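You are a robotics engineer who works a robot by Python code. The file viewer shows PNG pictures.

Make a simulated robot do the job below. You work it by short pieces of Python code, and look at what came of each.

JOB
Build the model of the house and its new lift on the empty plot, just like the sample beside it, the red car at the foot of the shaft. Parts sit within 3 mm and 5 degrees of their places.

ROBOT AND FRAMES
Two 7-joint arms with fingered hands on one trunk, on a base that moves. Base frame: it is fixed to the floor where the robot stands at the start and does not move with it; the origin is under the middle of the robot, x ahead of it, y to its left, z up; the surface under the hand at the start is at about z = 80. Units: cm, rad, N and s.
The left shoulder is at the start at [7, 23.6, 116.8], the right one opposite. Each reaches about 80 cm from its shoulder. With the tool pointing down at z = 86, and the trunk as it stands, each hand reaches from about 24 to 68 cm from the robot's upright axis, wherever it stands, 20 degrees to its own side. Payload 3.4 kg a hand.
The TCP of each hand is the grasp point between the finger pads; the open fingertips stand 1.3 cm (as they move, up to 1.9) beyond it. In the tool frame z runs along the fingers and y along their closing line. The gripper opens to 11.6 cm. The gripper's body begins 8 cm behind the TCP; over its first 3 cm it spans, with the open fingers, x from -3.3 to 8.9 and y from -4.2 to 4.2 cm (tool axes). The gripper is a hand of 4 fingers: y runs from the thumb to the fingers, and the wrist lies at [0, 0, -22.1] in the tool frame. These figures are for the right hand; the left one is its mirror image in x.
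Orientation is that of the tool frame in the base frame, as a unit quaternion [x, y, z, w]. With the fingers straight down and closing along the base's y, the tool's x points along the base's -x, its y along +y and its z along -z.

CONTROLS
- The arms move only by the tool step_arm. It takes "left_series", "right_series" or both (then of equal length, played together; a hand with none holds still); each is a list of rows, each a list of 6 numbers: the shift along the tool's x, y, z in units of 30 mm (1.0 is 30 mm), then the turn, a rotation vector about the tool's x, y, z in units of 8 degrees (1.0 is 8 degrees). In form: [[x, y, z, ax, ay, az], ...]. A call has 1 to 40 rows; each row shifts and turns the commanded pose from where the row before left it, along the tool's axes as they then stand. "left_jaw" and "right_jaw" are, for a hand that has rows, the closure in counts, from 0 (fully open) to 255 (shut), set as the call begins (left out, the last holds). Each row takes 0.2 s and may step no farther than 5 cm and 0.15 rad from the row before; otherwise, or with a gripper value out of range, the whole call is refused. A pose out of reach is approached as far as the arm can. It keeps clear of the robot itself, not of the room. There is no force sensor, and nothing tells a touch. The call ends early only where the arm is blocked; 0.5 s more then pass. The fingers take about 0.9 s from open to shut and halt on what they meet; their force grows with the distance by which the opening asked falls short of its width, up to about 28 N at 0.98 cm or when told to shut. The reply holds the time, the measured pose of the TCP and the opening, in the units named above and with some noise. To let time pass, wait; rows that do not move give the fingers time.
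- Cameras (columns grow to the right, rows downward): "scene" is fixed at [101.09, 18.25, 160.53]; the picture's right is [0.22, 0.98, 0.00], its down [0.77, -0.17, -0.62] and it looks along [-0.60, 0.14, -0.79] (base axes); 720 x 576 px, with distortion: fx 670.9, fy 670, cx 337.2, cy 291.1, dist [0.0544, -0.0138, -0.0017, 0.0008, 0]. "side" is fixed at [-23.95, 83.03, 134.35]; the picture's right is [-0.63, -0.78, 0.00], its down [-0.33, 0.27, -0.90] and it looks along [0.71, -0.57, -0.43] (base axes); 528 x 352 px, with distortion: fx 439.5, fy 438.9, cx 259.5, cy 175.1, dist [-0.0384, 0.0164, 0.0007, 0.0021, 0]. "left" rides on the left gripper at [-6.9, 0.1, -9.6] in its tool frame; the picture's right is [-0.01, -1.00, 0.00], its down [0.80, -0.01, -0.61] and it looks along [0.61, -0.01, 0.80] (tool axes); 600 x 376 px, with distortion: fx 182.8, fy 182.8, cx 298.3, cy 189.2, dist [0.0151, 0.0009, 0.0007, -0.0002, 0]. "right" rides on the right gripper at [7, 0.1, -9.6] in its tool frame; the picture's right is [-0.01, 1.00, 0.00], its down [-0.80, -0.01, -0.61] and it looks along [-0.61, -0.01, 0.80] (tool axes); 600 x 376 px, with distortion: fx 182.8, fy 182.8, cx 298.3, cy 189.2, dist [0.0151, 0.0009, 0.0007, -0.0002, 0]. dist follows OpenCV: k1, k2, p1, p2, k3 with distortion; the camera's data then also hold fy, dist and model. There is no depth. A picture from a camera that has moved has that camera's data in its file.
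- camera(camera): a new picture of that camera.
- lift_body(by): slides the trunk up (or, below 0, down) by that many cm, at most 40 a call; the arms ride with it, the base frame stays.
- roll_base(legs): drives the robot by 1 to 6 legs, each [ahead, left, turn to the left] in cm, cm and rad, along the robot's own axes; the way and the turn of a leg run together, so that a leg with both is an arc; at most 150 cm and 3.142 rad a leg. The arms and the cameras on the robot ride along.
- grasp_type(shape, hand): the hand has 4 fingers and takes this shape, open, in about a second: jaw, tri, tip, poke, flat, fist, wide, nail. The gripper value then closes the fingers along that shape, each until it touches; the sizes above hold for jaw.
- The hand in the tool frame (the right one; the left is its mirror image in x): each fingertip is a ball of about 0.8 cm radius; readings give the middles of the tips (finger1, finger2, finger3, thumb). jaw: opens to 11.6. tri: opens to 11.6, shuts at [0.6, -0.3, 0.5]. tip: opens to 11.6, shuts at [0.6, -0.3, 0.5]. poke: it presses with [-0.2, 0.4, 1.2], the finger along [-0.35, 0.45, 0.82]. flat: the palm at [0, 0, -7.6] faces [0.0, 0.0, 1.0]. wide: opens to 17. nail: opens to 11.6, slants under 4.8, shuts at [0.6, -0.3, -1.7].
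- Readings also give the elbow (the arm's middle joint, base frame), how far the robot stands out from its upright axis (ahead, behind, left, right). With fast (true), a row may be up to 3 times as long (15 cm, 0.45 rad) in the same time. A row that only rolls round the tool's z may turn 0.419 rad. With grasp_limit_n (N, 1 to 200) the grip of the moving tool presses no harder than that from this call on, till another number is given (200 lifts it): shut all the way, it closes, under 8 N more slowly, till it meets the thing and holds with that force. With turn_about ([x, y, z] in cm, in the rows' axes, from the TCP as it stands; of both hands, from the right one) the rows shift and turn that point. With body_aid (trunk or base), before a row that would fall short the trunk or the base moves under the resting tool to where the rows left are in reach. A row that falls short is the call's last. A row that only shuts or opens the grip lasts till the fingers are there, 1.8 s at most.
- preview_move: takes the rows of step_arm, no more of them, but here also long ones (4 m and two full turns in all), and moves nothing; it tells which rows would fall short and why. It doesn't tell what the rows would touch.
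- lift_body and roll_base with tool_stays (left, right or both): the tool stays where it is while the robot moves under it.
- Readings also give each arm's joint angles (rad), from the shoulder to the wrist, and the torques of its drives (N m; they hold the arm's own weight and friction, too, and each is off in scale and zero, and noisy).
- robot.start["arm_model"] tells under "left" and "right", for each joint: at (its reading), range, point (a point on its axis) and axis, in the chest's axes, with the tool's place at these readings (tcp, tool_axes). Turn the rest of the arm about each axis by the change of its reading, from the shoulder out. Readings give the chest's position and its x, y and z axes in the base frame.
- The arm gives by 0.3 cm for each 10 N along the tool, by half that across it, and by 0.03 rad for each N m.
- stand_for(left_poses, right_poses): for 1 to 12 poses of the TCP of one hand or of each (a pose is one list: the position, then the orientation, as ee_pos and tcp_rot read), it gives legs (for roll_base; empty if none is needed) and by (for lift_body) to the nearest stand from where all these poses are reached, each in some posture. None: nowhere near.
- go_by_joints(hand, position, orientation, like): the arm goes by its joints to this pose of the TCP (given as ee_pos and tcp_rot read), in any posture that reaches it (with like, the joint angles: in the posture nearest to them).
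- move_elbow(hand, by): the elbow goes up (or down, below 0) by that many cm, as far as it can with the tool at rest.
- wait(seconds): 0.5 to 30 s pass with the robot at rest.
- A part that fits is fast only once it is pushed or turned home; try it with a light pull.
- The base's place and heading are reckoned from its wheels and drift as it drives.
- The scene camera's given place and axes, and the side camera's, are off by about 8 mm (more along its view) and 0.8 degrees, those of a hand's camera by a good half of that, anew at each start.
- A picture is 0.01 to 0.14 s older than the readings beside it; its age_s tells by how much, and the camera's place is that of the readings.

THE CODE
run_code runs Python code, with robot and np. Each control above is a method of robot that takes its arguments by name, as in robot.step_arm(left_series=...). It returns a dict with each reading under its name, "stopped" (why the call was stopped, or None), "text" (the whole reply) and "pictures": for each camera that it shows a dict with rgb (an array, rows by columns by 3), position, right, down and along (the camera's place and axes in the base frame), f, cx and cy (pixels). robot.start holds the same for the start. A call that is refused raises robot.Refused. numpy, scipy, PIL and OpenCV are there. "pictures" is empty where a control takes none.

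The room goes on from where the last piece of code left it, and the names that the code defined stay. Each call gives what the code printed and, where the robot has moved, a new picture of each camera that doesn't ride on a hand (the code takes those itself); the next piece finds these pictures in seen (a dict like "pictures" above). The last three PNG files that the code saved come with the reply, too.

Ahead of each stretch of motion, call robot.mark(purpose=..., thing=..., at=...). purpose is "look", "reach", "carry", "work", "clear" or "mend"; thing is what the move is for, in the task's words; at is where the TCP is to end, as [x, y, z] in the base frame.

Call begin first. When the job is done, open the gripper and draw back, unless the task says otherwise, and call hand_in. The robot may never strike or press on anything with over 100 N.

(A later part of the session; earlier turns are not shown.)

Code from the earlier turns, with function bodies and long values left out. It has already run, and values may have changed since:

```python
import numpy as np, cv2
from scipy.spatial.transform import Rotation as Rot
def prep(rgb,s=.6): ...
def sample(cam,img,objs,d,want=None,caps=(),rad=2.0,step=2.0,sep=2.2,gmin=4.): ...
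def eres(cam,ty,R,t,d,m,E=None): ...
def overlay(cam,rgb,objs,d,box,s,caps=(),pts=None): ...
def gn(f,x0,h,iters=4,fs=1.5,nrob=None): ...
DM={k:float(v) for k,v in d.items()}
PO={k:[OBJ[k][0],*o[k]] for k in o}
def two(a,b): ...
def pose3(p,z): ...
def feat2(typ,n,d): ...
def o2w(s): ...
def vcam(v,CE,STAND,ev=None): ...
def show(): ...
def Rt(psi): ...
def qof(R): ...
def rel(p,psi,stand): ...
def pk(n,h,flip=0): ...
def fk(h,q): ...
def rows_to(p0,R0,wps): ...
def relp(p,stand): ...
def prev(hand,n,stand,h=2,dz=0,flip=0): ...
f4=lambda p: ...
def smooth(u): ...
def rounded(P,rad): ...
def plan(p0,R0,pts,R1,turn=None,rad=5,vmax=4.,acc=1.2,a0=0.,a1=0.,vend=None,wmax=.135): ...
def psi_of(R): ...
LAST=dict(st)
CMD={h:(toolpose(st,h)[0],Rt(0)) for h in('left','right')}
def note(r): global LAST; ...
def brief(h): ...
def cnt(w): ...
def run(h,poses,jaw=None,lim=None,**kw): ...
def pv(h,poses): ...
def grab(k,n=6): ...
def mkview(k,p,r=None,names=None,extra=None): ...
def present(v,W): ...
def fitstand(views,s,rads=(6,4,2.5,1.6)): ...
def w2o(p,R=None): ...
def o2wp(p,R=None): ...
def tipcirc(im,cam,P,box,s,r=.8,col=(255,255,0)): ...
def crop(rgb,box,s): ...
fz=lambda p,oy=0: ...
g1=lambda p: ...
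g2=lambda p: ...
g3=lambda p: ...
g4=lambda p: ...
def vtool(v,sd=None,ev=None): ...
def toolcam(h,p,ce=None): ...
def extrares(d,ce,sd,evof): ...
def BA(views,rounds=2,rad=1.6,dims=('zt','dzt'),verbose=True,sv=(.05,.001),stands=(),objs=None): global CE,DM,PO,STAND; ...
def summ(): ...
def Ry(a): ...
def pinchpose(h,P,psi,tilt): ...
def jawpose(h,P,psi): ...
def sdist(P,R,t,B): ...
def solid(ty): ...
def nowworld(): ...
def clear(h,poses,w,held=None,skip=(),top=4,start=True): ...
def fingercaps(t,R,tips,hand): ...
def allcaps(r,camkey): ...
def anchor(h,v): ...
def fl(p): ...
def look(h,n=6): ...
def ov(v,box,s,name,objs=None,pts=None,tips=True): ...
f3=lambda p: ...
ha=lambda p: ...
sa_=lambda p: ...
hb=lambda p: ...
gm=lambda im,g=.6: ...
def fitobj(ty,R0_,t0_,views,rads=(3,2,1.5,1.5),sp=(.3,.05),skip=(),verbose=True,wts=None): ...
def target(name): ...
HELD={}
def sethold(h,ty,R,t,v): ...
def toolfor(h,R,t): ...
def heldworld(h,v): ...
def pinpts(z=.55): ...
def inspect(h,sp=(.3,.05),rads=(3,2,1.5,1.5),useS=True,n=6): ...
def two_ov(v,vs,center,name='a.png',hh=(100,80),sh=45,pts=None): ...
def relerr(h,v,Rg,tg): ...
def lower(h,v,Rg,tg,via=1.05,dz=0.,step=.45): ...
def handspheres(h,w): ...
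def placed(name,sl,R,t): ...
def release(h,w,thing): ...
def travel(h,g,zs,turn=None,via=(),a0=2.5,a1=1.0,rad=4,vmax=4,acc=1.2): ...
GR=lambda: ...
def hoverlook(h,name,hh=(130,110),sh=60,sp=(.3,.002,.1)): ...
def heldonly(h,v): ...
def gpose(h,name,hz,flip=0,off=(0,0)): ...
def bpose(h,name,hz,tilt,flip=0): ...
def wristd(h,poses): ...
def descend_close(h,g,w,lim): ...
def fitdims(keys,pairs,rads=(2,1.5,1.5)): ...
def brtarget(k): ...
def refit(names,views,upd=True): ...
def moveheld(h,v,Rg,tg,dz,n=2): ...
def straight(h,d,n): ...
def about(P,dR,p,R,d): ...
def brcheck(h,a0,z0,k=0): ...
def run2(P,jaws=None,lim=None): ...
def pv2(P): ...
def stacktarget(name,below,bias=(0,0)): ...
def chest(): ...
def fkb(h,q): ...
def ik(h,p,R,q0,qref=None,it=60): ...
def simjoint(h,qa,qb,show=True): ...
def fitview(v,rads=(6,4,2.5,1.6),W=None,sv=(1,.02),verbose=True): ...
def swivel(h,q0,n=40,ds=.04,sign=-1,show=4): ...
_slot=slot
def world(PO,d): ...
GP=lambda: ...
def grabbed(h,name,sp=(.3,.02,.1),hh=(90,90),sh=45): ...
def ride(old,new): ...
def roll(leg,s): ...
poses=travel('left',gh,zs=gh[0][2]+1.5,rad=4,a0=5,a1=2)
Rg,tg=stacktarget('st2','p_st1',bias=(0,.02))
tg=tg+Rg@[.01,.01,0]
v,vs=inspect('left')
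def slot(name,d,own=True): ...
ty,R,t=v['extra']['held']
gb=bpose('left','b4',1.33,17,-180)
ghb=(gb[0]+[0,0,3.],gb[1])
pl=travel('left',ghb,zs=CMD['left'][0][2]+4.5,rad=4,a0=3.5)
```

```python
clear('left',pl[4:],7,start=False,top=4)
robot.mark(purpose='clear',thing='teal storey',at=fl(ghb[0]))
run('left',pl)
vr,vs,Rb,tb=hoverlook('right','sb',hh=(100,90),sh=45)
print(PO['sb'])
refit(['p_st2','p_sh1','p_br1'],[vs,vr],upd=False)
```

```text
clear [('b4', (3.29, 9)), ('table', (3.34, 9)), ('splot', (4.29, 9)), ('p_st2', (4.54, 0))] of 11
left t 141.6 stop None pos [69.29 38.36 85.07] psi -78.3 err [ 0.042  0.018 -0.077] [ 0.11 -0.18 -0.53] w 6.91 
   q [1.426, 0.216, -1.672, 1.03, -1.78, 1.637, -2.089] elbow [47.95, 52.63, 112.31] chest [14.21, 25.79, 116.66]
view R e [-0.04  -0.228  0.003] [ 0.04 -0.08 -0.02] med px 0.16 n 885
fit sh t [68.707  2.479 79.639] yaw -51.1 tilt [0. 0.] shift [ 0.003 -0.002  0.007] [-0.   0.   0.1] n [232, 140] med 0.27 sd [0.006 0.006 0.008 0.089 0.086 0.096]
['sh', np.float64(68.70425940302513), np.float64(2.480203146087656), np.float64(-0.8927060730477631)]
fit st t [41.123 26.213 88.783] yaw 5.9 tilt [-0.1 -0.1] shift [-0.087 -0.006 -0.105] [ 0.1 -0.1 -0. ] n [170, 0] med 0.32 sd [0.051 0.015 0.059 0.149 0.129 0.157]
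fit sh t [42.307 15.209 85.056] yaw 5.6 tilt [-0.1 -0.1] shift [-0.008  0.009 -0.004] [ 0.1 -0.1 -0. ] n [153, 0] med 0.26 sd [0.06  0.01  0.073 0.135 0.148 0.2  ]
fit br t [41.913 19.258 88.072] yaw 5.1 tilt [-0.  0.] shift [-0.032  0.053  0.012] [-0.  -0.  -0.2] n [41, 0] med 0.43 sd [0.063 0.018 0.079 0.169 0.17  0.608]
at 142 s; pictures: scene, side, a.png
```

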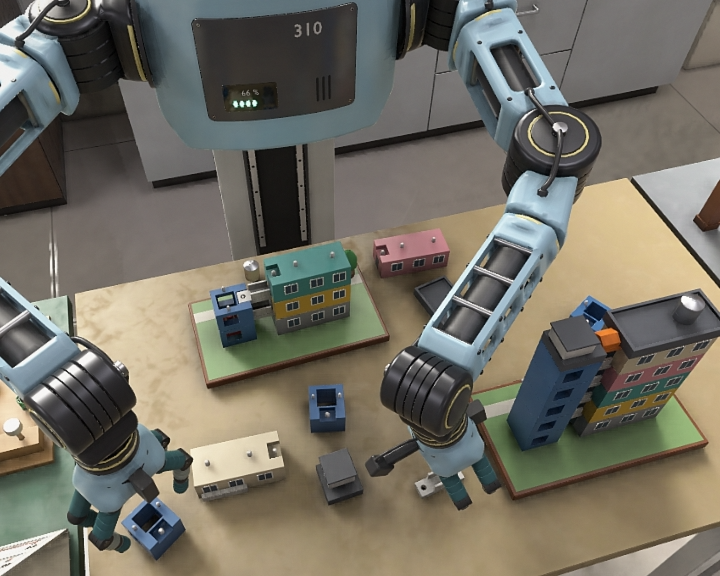

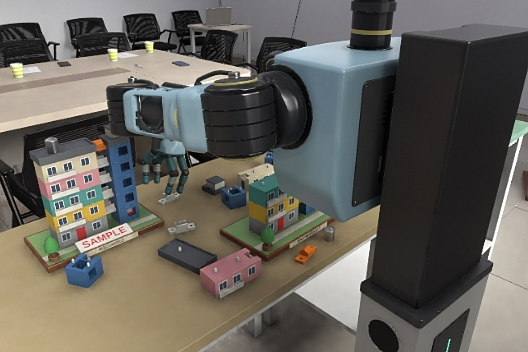

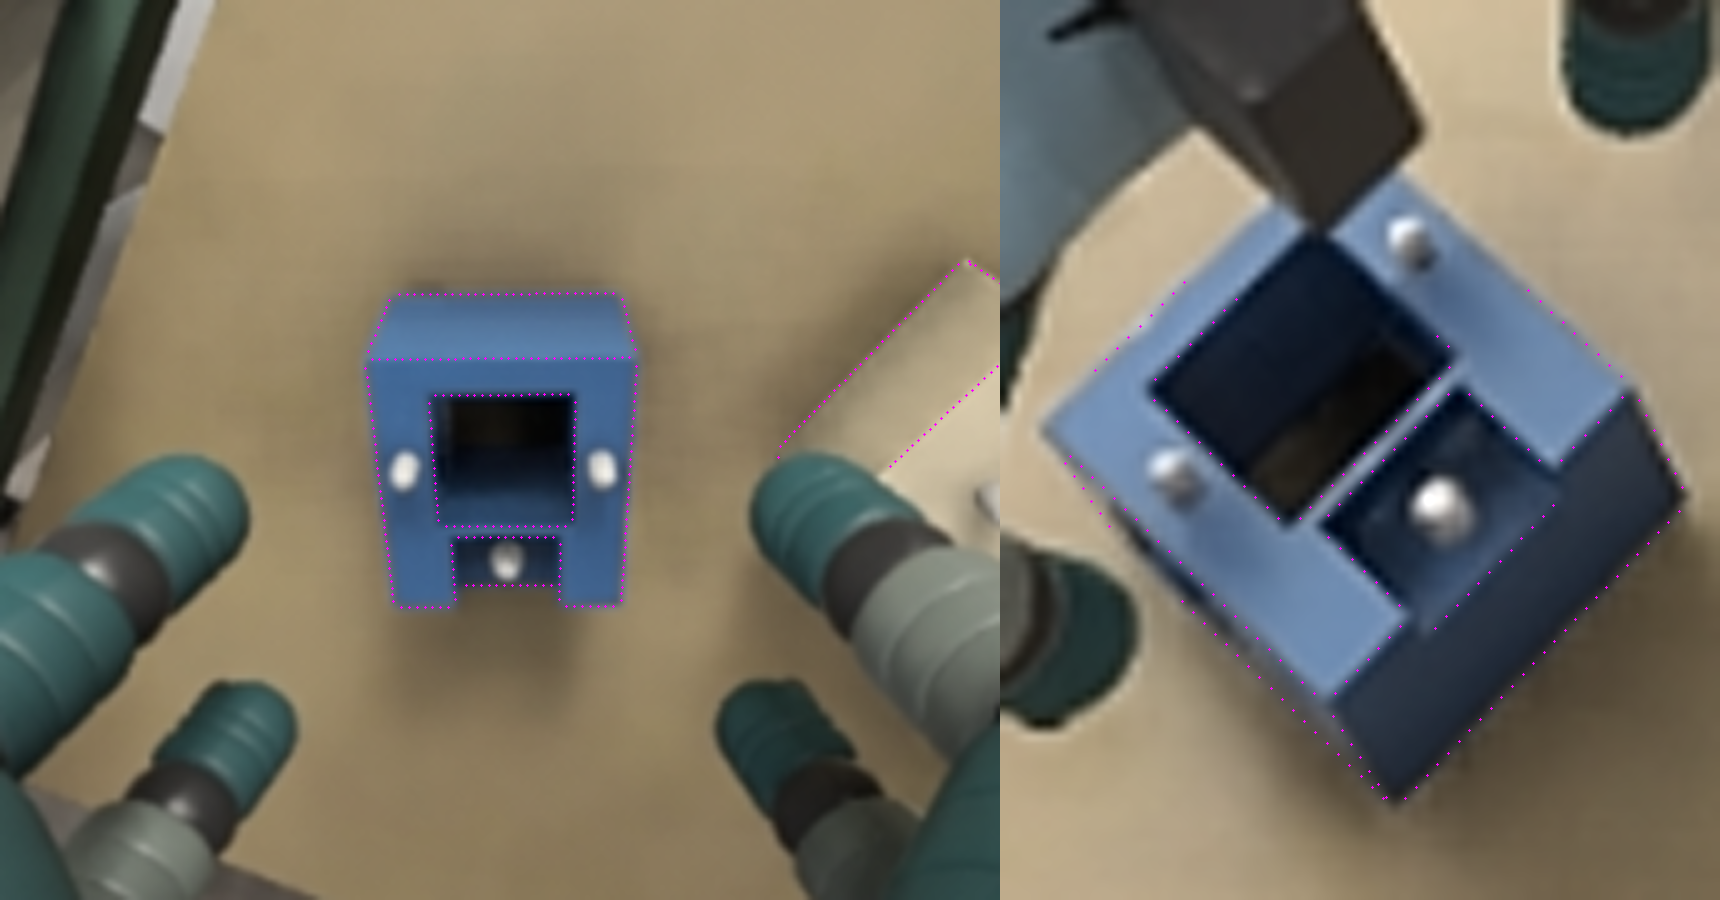

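```python
def slot(name,d,own=True): return _slot(name,{**d,'Hp':3.82} if own else d)
g=gpose('right','sb',3.05,0,(0,-.1))
robot.mark(purpose='reach',thing='blue shaft piece',at=fl(g[0]))
descend_close('right',g,None,16)
v,vs=grabbed('right','sb',hh=(90,90),sh=45)
print(HELD['right'][2],np.degrees(Rot.from_matrix(HELD['right'][1]).as_euler('xyz')).round(1))
Rg,tg=stacktarget('sh2','p_sh1',bias=(0,-.02))
gh=toolfor('right',Rg,tg+[0,0,1.9]); print(gh[0],np.degrees(np.arctan2(-gh[1][1,0],-gh[1][0,0])))
poses=travel('right',gh,zs=gh[0][2]+1.2,rad=4,a0=4,a1=2)
wristd('right',poses+[toolfor('right',Rg,tg)]); clear('right',poses,5,held=HELD['right'],start=False,top=8); pv('right',poses+[toolfor('right',Rg,tg)])
print(np.array([p for p,R in poses]).round(1))
```

```text
right t 143.1 stop None pos [68.33  1.92 83.32] psi 38.6 err [ 0.075  0.379 -0.045] [-0.3   0.5   0.11] w 6.44 
   q [1.349, 0.709, -1.578, 1.349, -1.707, 1.393, 1.543] elbow [42.39, -13.65, 111.86] chest [14.21, 25.79, 116.66]
right t 144.8 stop None pos [68.35  1.89 83.3 ] psi 38.6 err [ 0.095  0.349 -0.065] [-0.26  0.39  0.11] w 4.06 
   q [1.349, 0.709, -1.578, 1.349, -1.707, 1.393, 1.543] elbow [42.39, -13.65, 111.86] chest [14.22, 25.79, 116.66]
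[[1.92, 2.86, 0.38], [-1.86, 2.89, 0.48], [-1.85, -2.75, 0.54], [1.92, -2.66, 0.4]]
view R e [ 0.071 -0.274  0.143] [ 0.06  0.04 -0.28] med px 0.18 n 588
fit sh t [68.72   2.45  79.641] yaw -51.8 tilt [-0.1  0.4] shift [ 0.016 -0.03   0.009] [-0.4 -0.1 -0.7] n [289, 45] med 0.46 sd [0.008 0.008 0.007 0.139 0.124 0.105]
[-0.064  0.075  3.673] [-179.7    0.4  -89.4]
below is off by [ 0.017 -0.035] yaw -0.13
[42.1   14.45  94.444] 96.05748568433374
wrist distance 24.6 .. 48.7
clear [('p_br1/part', (0.79, 15)), ('p_sh1/part', (1.09, 15)), ('table/part', (1.64, 0)), ('cream', (2.25, 0)), ('p_st2/part', (3.06, 15)), ('p_st2', (3.12, 15)), ('p_sh1', (3.47, 15)), ('p_st1/part', (3.57, 15))] of 17
preview 18 rows: every row is in reach
[[68.4  1.5 84.1]
 [68.4  1.5 85.9]
 [68.4  1.5 88.7]
 [68.4  1.5 91.7]
 [67.7  1.8 94.3]
 [65.7  2.8 95.6]
 [63.2  4.  95.6]
 [60.8  5.2 95.6]
 [58.4  6.4 95.6]
 [55.9  7.6 95.6]
 [53.5  8.8 95.6]
 [51.1 10.  95.6]
 [48.6 11.2 95.6]
 [46.2 12.4 95.6]
 [43.9 13.6 95.6]
 [42.3 14.4 95.1]
 [42.1 14.5 94.4]]
at 145 s; pictures: scene, side, b.png
```

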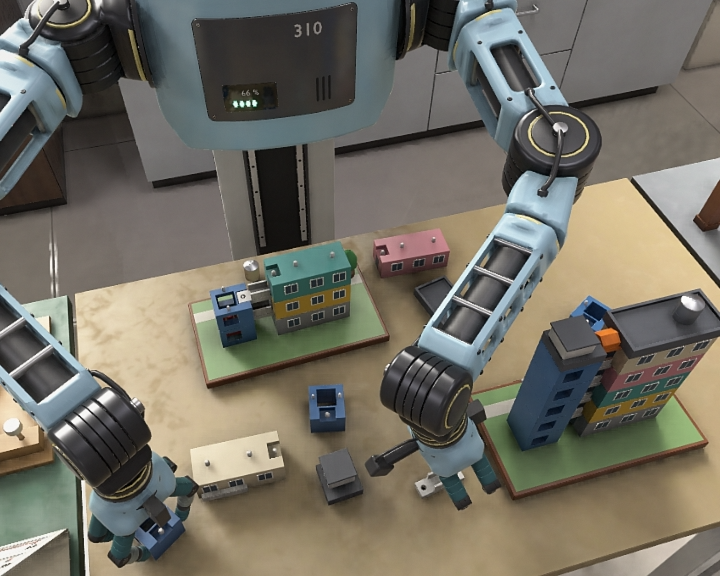

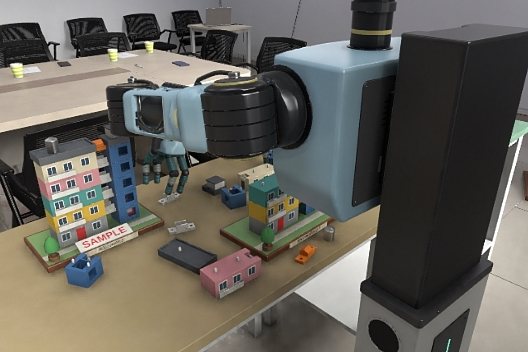

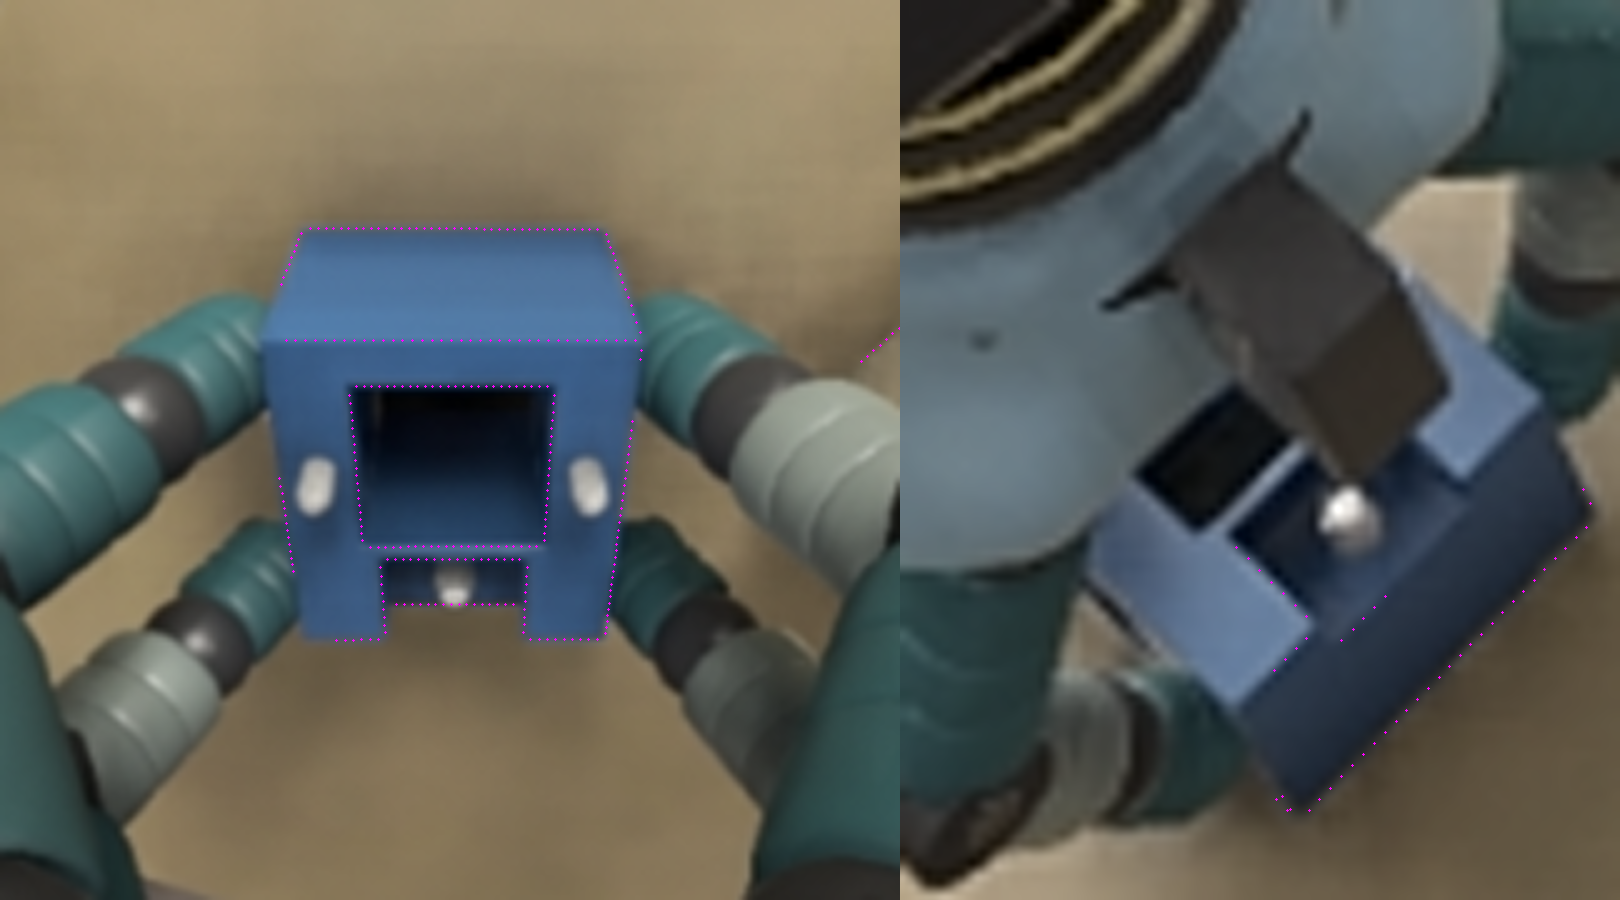

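```python
robot.mark(purpose='carry',thing='blue shaft piece',at=fl(toolfor('right',Rg,tg)[0]))
run('right',poses)
v,vs=inspect('right')
refit(['p_st2','p_sh1','p_br1'],[v,vs],upd=False)
relerr('right',v,Rg,tg); two_ov(v,vs,tg+[0,0,2.],hh=(90,90),sh=45)
```

```text
right t 148.8 stop None pos [41.81 14.63 94.43] psi 96.3 err [-0.29   0.18  -0.014] [ 0.28 -0.13  0.27] w 4.06 
   q [1.538, 0.806, -1.517, 2.471, -1.557, 1.609, 1.545] elbow [41.74, -15.81, 115.8] chest [14.23, 25.79, 116.17]
view R e [ 0.072 -0.198  0.079] [-0.02  0.3  -0.02] med px 0.2 n 771
fit sh t [42.218 15.183 90.905] yaw 6.1 tilt [ 0.1 -0.8] shift [-0.002  0.032  0.008] [ 0.5 -0.2  0.1] n [256, 50] med 0.34 sd [0.011 0.008 0.009 0.101 0.195 0.139]
fit st t [41.213 26.171 88.88 ] yaw 5.9 tilt [-0.1  0.1] shift [ 0.002 -0.049  0.008] [-0.1 -0.1 -0. ] n [183, 177] med 0.37 sd [0.008 0.009 0.007 0.063 0.115 0.069]
fit sh t [42.316 15.223 85.132] yaw 5.4 tilt [0.1 0. ] shift [0.001 0.023 0.08 ] [-0.   0.1 -0.2] n [79, 109] med 0.36 sd [0.013 0.009 0.018 0.123 0.152 0.186]
fit br t [41.957 19.156 88.102] yaw 4.4 tilt [ 0. -0.] shift [ 0.012 -0.049  0.05 ] [ 0.   0.  -0.9] n [10, 34] med 0.54 sd [0.028 0.025 0.035 0.17  0.17  0.564]
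part vs seat (seat axes): d [-0.081 -0.023  2.033] rot [0.85 0.01 0.33]
at 149 s; pictures: scene, side, a.png
```

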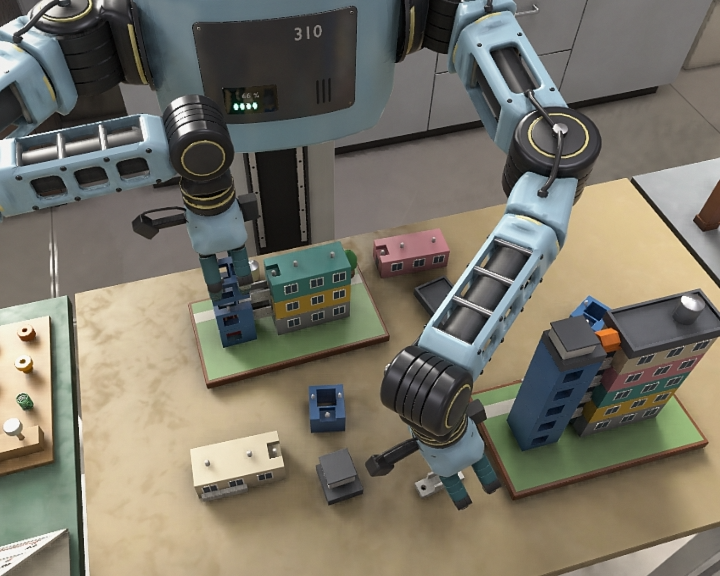

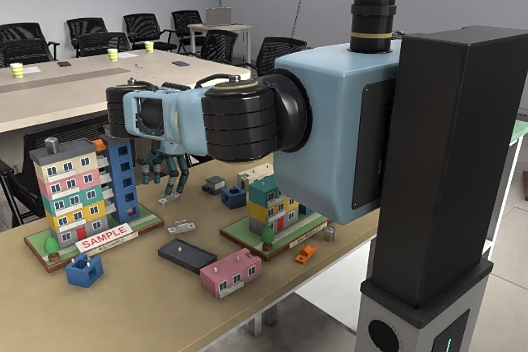

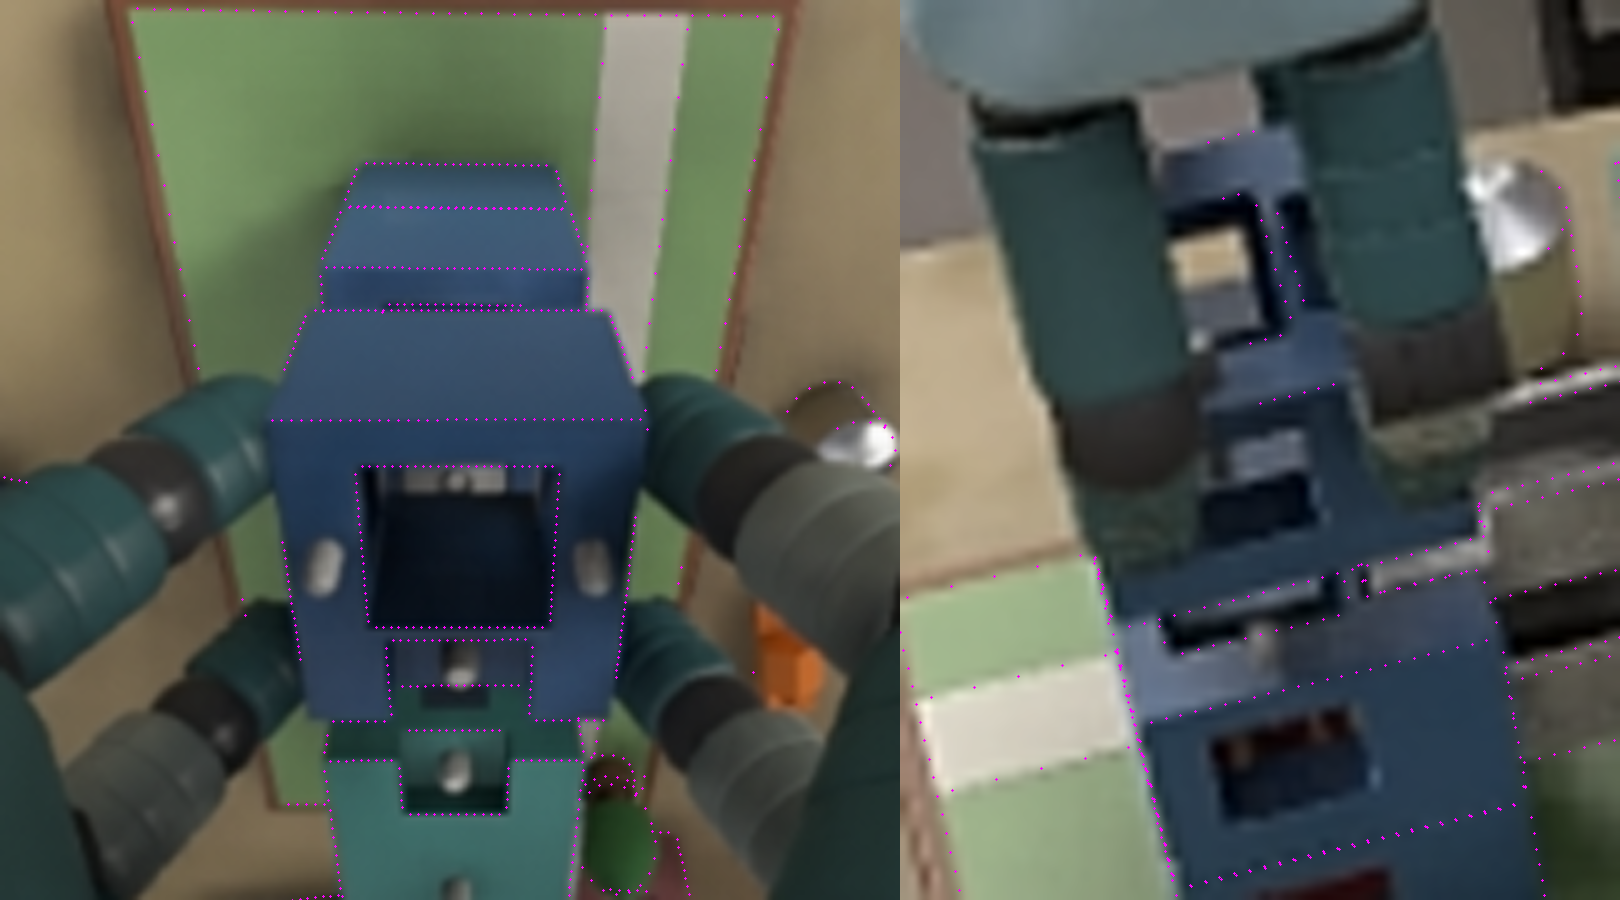

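```python
PO['p_st2'][1:4]=[41.21,26.195,np.radians(5.9)]
lower('right',v,Rg,tg,via=1.35,dz=-.15)
v,vs=inspect('right')
relerr('right',v,Rg,tg); two_ov(v,vs,tg+[0,0,2.],hh=(90,90),sh=45)
refit(['p_st2','p_sh1'],[v,vs],upd=False)
```

```text
right t 150.3 stop None pos [41.89 14.62 92.51] psi 95.9 err [-0.222  0.168  0.124] [-0.15 -0.51 -0.07] w 4.06 
   q [1.475, 0.787, -1.588, 2.459, -1.679, 1.588, 1.562] elbow [41.36, -15.17, 114.96] chest [14.05, 25.84, 117.26]
view R e [ 0.098 -0.157 -0.005] [-0.06  0.25  0.03] med px 0.19 n 710
fit sh t [42.283 15.247 88.88 ] yaw 5.3 tilt [-0.6 -0.3] shift [0.026 0.025 0.039] [ 0.5 -0.5 -0.3] n [209, 36] med 0.33 sd [0.012 0.012 0.01  0.134 0.203 0.151]
part vs seat (seat axes): d [-0.009  0.034  0.008] rot [ 0.24 -0.67 -0.52]
fit st t [41.211 26.204 88.884] yaw 5.8 tilt [-0.1 -0.1] shift [0.001 0.009 0.012] [ 0.1 -0.1 -0.1] n [151, 167] med 0.41 sd [0.009 0.01  0.009 0.095 0.112 0.084]
fit sh t [42.254 15.207 84.908] yaw 6.2 tilt [-0.1 -0.1] shift [-0.061  0.007 -0.144] [ 0.1 -0.1  0.5] n [34, 63] med 0.45 sd [0.011 0.01  0.026 0.151 0.159 0.237]
at 150 s; pictures: scene, side, a.png
```

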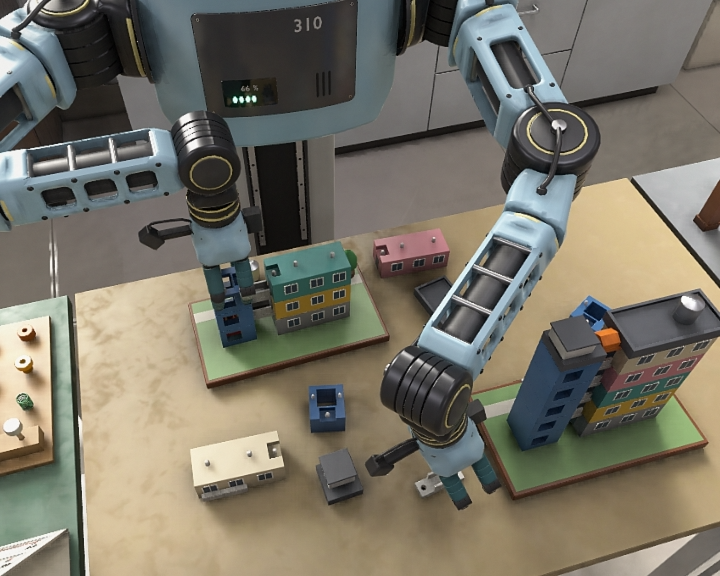

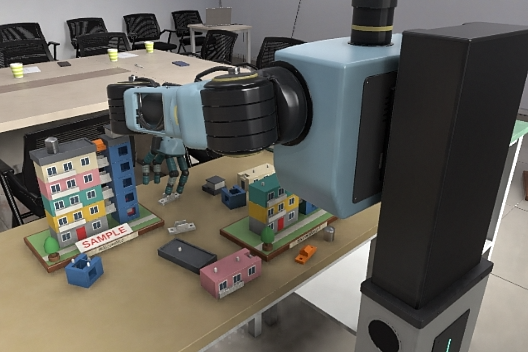

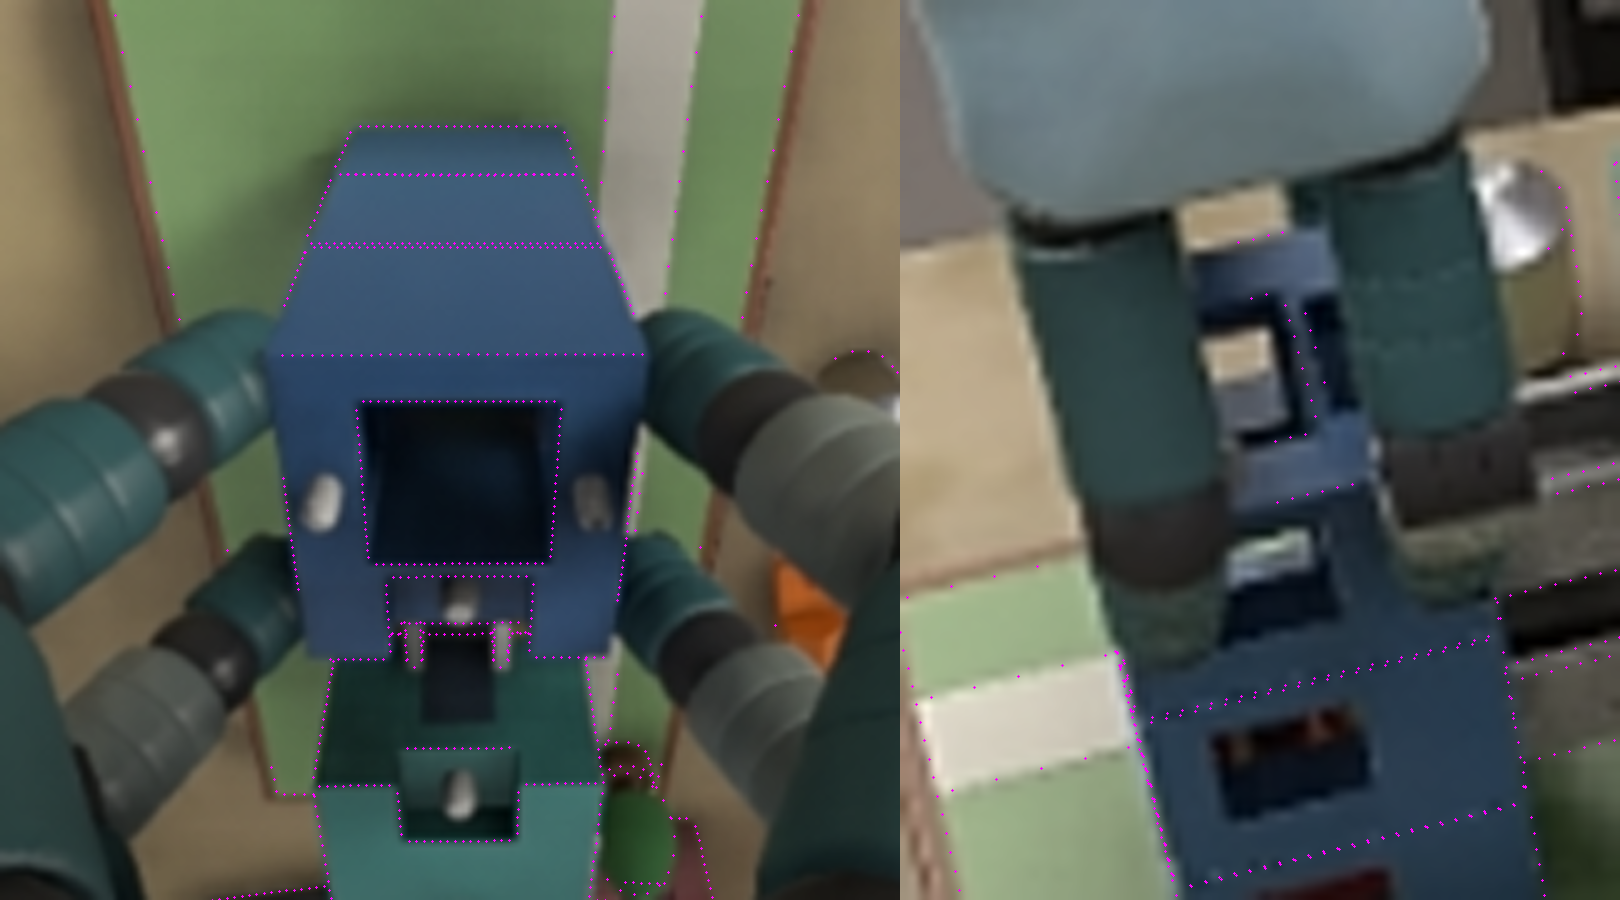

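```python
ty,R,t=v['extra']['held']; placed('p_sh2','sh2',R,t); anchor('right',v)
release('right',6.6,'blue shaft piece')
gp=(np.array([65.,3.,96.]),Rt(91.2))
pr=plan(*CMD['right'],[CMD['right'][0]+[0,0,4.5],gp[0]],gp[1],a0=3.5,rad=3)
wristd('right',pr); clear('right',pr,6.6,top=5); ok=pv('right',pr); print(np.array([p for p,R in pr]).round(1))
```

```text
right t 151.5 stop None pos [42.   14.74 92.41] psi 95.8 err [-0.066  0.265 -0.096] [-0.01 -0.15  0.06] w 6.56 
   q [1.473, 0.787, -1.592, 2.459, -1.682, 1.587, 1.56] elbow [41.74, -15.2, 114.92] chest [14.07, 25.83, 117.25]
wrist distance 24.9 .. 44.2
clear [('p_sh2', (0.9, 0)), ('p_sh1', (2.61, 0)), ('p_br1', (3.06, 0)), ('p_st2', (3.18, 0)), ('p_st1', (4.36, 0))] of 11
preview 11 rows: every row is in reach
[[42.1 14.5 93.2]
 [42.2 14.4 95. ]
 [43.9 13.6 96.8]
 [47.1 12.  96.8]
 [50.4 10.3 96.6]
 [53.7  8.6 96.5]
 [57.   7.  96.3]
 [60.3  5.4 96.2]
 [62.8  4.1 96.1]
 [64.3  3.3 96. ]
 [65.   3.  96. ]]
at 152 s; pictures: scene, side
```

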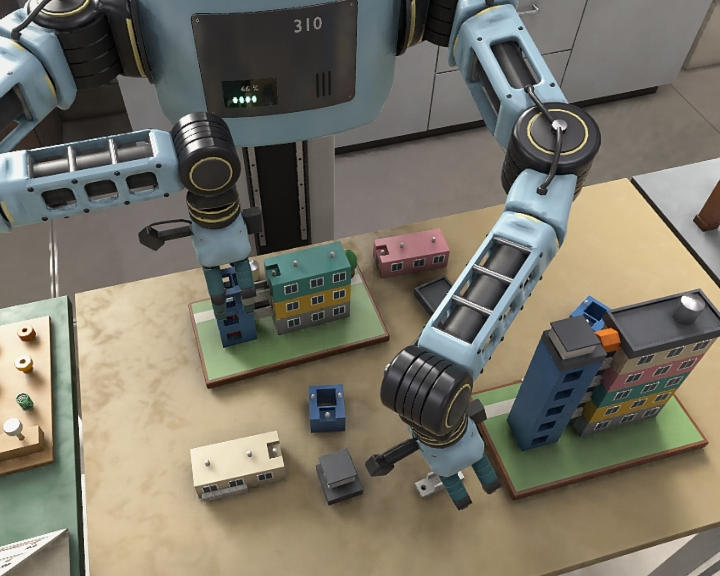

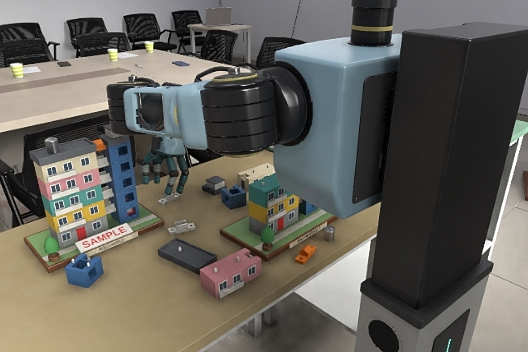

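```python
robot.mark(purpose='clear',thing='blue shaft piece',at=fl(gp[0]))
run('right',pr)
vl,vs,Rb,tb=hoverlook('left','b4',hh=(100,80),sh=40)
print(PO['b4'],CMD['left'][0],LAST['left_ee_pos'])
refit(['p_st2','p_sh2'],[vs],upd=False)
```

```text
right t 154.3 stop None pos [64.96  3.28 95.93] psi 91.5 err [-0.04  0.28 -0.07] [-0.08 -0.08  0.26] w 6.57 
   q [1.517, 0.82, -1.463, 1.62, -1.607, 1.639, 0.761] elbow [41.26, -16.18, 116.31] chest [14.12, 25.79, 117.23]
view L e [-0.084 -0.102 -0.205] [-0.05  0.18 -0.62] med px 0.24 n 419
fit br t [69.813 37.528 79.829] yaw 12.9 tilt [ 0.  -0.2] shift [ 0.031 -0.058  0.197] [0.2 0.  0.3] n [136, 25] med 0.85 sd [0.007 0.012 0.024 0.106 0.112 0.225]
['br', np.float64(69.78171146658902), np.float64(37.58620477703854), np.float64(0.21906498774936153)] [69.142 38.371 85.016] [69.28, 38.38, 85.07]
fit st t [41.122 26.211 88.782] yaw 5.9 tilt [-0.1 -0.1] shift [-0.088  0.016 -0.09 ] [ 0.1 -0.1 -0. ] n [169] med 0.31 sd [0.051 0.015 0.059 0.149 0.129 0.156]
fit sh t [42.279 15.191 88.869] yaw 5.4 tilt [-0.1 -0.1] shift [-0.005 -0.055 -0.003] [ 0.1 -0.1  0.2] n [166] med 0.31 sd [0.061 0.01  0.071 0.133 0.144 0.187]
at 154 s; pictures: scene, side, a.png
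```

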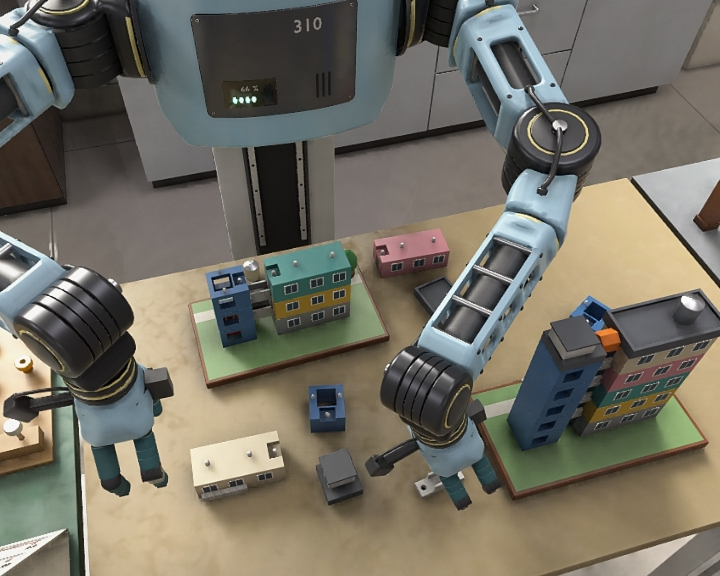

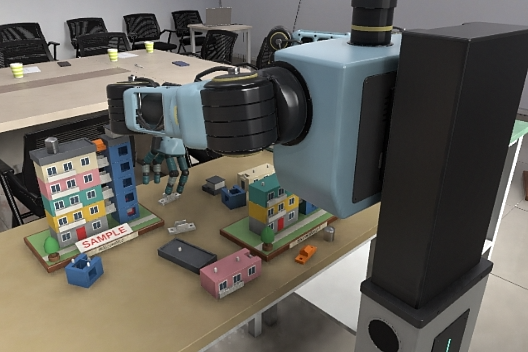

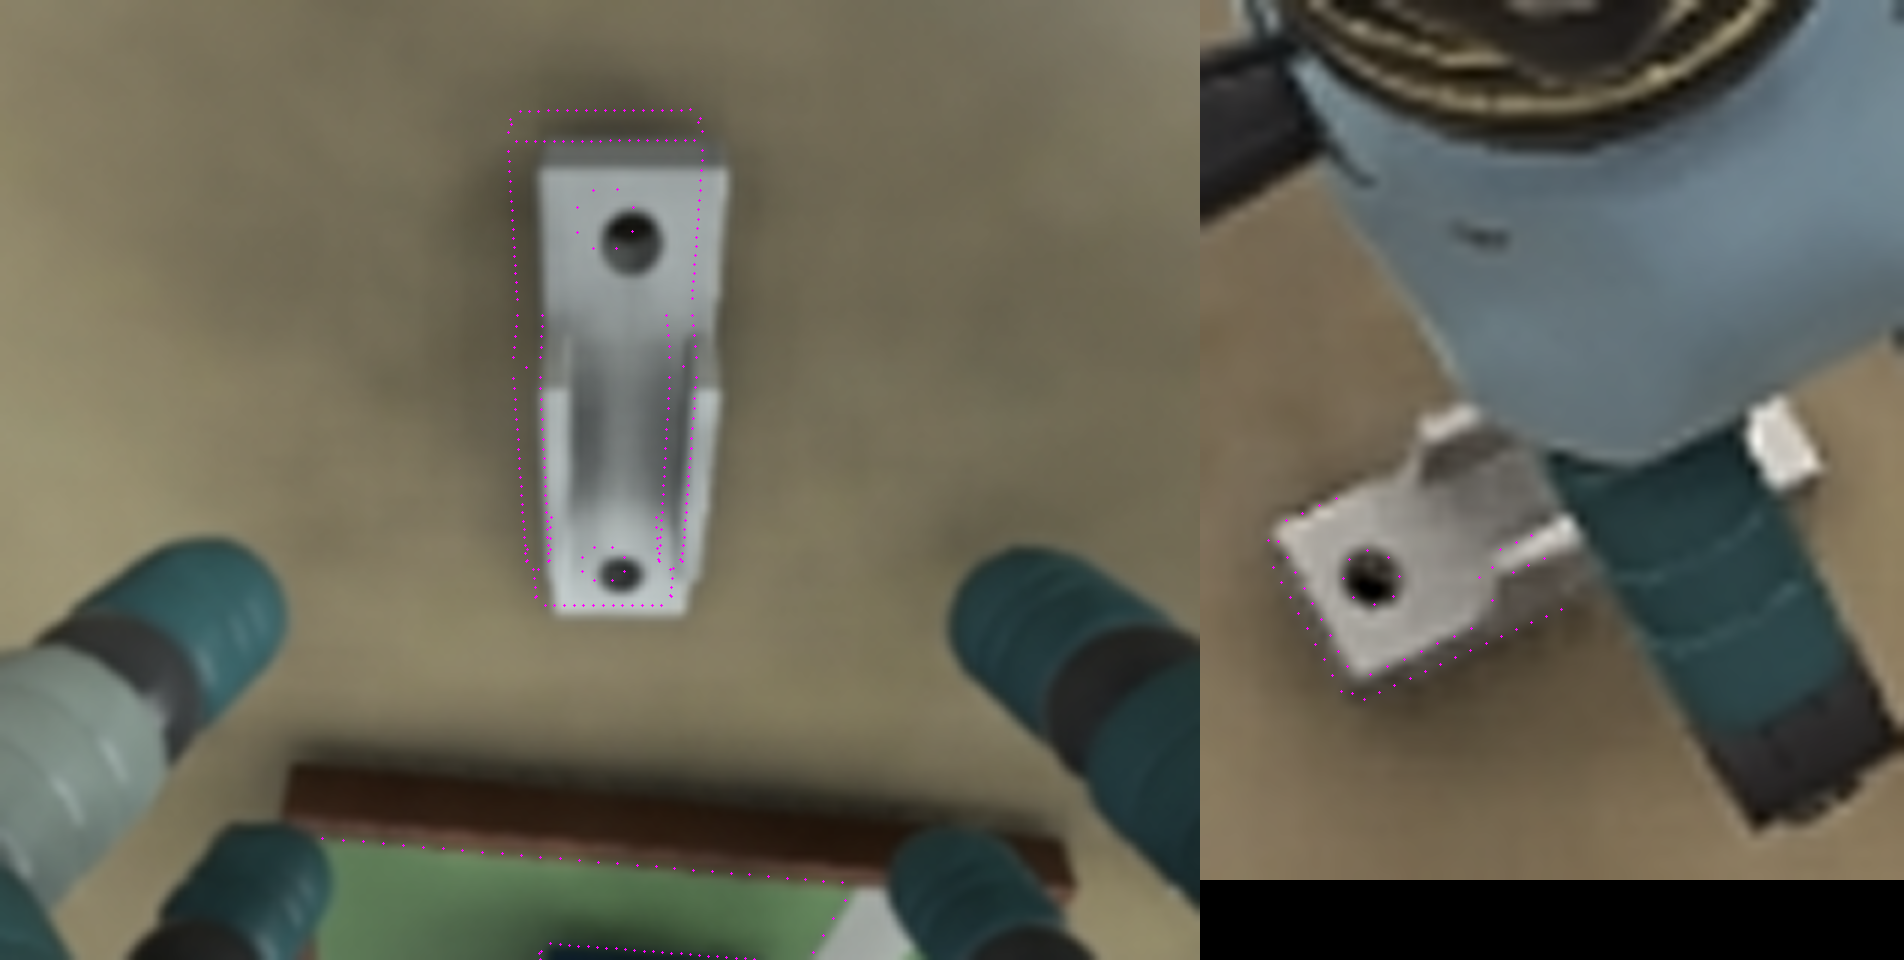

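```python
vl['e']=np.array([.2,-.25,0,0,0,0.]); fitview(vl,rads=(5,4,3,2,1.6,1.6),sv=(.3,.004))
ty,R,t=world(PO,DM)['b4']; R,t=fitobj(ty,R,t,[vl,vs],skip={'b4'},sp=(.3,.002,.1)); anchor('left',vl)
ov(vl,(0,0,600,376),3,'a.png')
print(CMD['left'][0])
```

```text
view L e [ 0.31  -0.338 -0.07 ] [ 0.    0.06 -0.  ] med px 0.16 n 551
fit br t [69.781 37.592 79.627] yaw 12.6 tilt [-0.1  0. ] shift [-0.001  0.006 -0.005] [-0.  -0.1  0. ] n [227, 26] med 0.37 sd [0.005 0.01  0.018 0.1   0.101 0.096]
[69.453 38.121 85.155]
at 154 s; pictures: a.png
```

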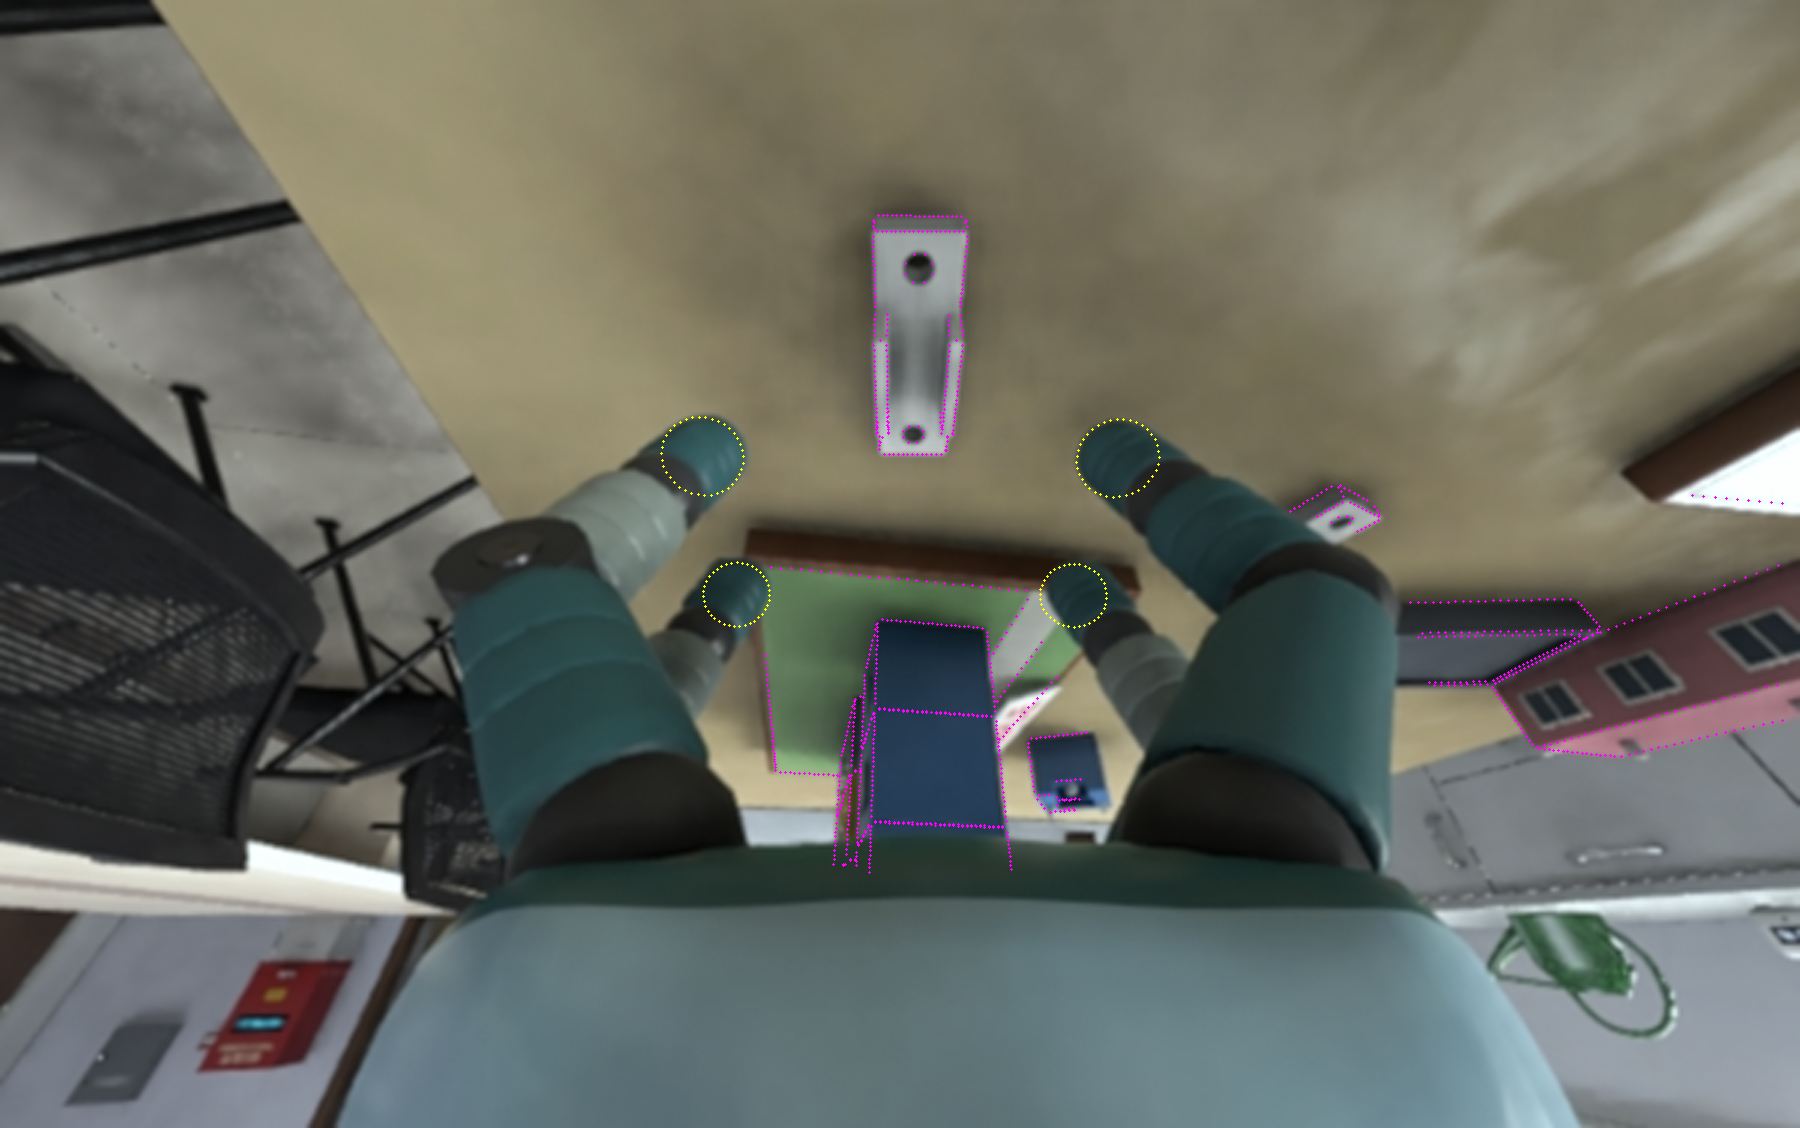

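```python
E0={'L':vl['e'][:3].copy(),'R':np.array([.08,-.2,.03])}
_fitview0=fitview
def fitview(v,rads=(6,4,2.5,1.6),W=None,sv=(1,.02),verbose=True):
    if v['k'] in E0 and not v['e'].any(): v['e'][:3]=E0[v['k']]; rads=(4,)+tuple(rads)
    _fitview0(v,rads=rads,W=W,sv=(max(sv[0],.25),sv[1]),verbose=verbose)
    if v['k'] in E0: E0[v['k']]=v['e'][:3].copy()
g=bpose('left','b4',1.33,17,-180)
robot.mark(purpose='reach',thing='white bridge',at=fl(g[0]))
descend_close('left',g,3.4,9)
v,vs=grabbed('left','b4')
print(HELD['left'][2],np.degrees(Rot.from_matrix(HELD['left'][1]).as_euler('xyz')).round(1))
```

```text
left t 155.7 stop None pos [68.95 38.71 82.14] psi -77.6 err [-0.298  0.368 -0.007] [ 0.1  -0.12  0.14] w 3.32 
   q [1.365, 0.197, -1.698, 0.979, -1.803, 1.574, -2.091] elbow [47.63, 51.86, 111.22] chest [14.12, 25.79, 117.23]
left t 157.2 stop None pos [68.95 38.72 82.15] psi -77.6 err [-0.298  0.378  0.003] [ 0.01 -0.04  0.15] w 1.01 
   q [1.365, 0.197, -1.698, 0.981, -1.803, 1.574, -2.091] elbow [47.63, 51.86, 111.22] chest [14.12, 25.78, 117.23]
[[-1.92, 1.69, 0.53], [1.88, 0.75, 0.49], [1.9, -0.58, 0.51], [-1.94, -1.72, 0.51]]
view L e [ 0.197 -0.24  -0.174] [-0.01  0.05  0.03] med px 0.14 n 224
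fit br t [69.602 37.617 79.6  ] yaw 11.3 tilt [-0.9 -0.1] shift [-0.179  0.03  -0.032] [ 0.1 -0.9 -1.2] n [236, 0] med 0.42 sd [0.007 0.013 0.016 0.175 0.21  0.123]
[-2.296 -0.058  1.842] [162.9   1.2  91.1]
at 157 s; pictures: scene, side, b.png
```

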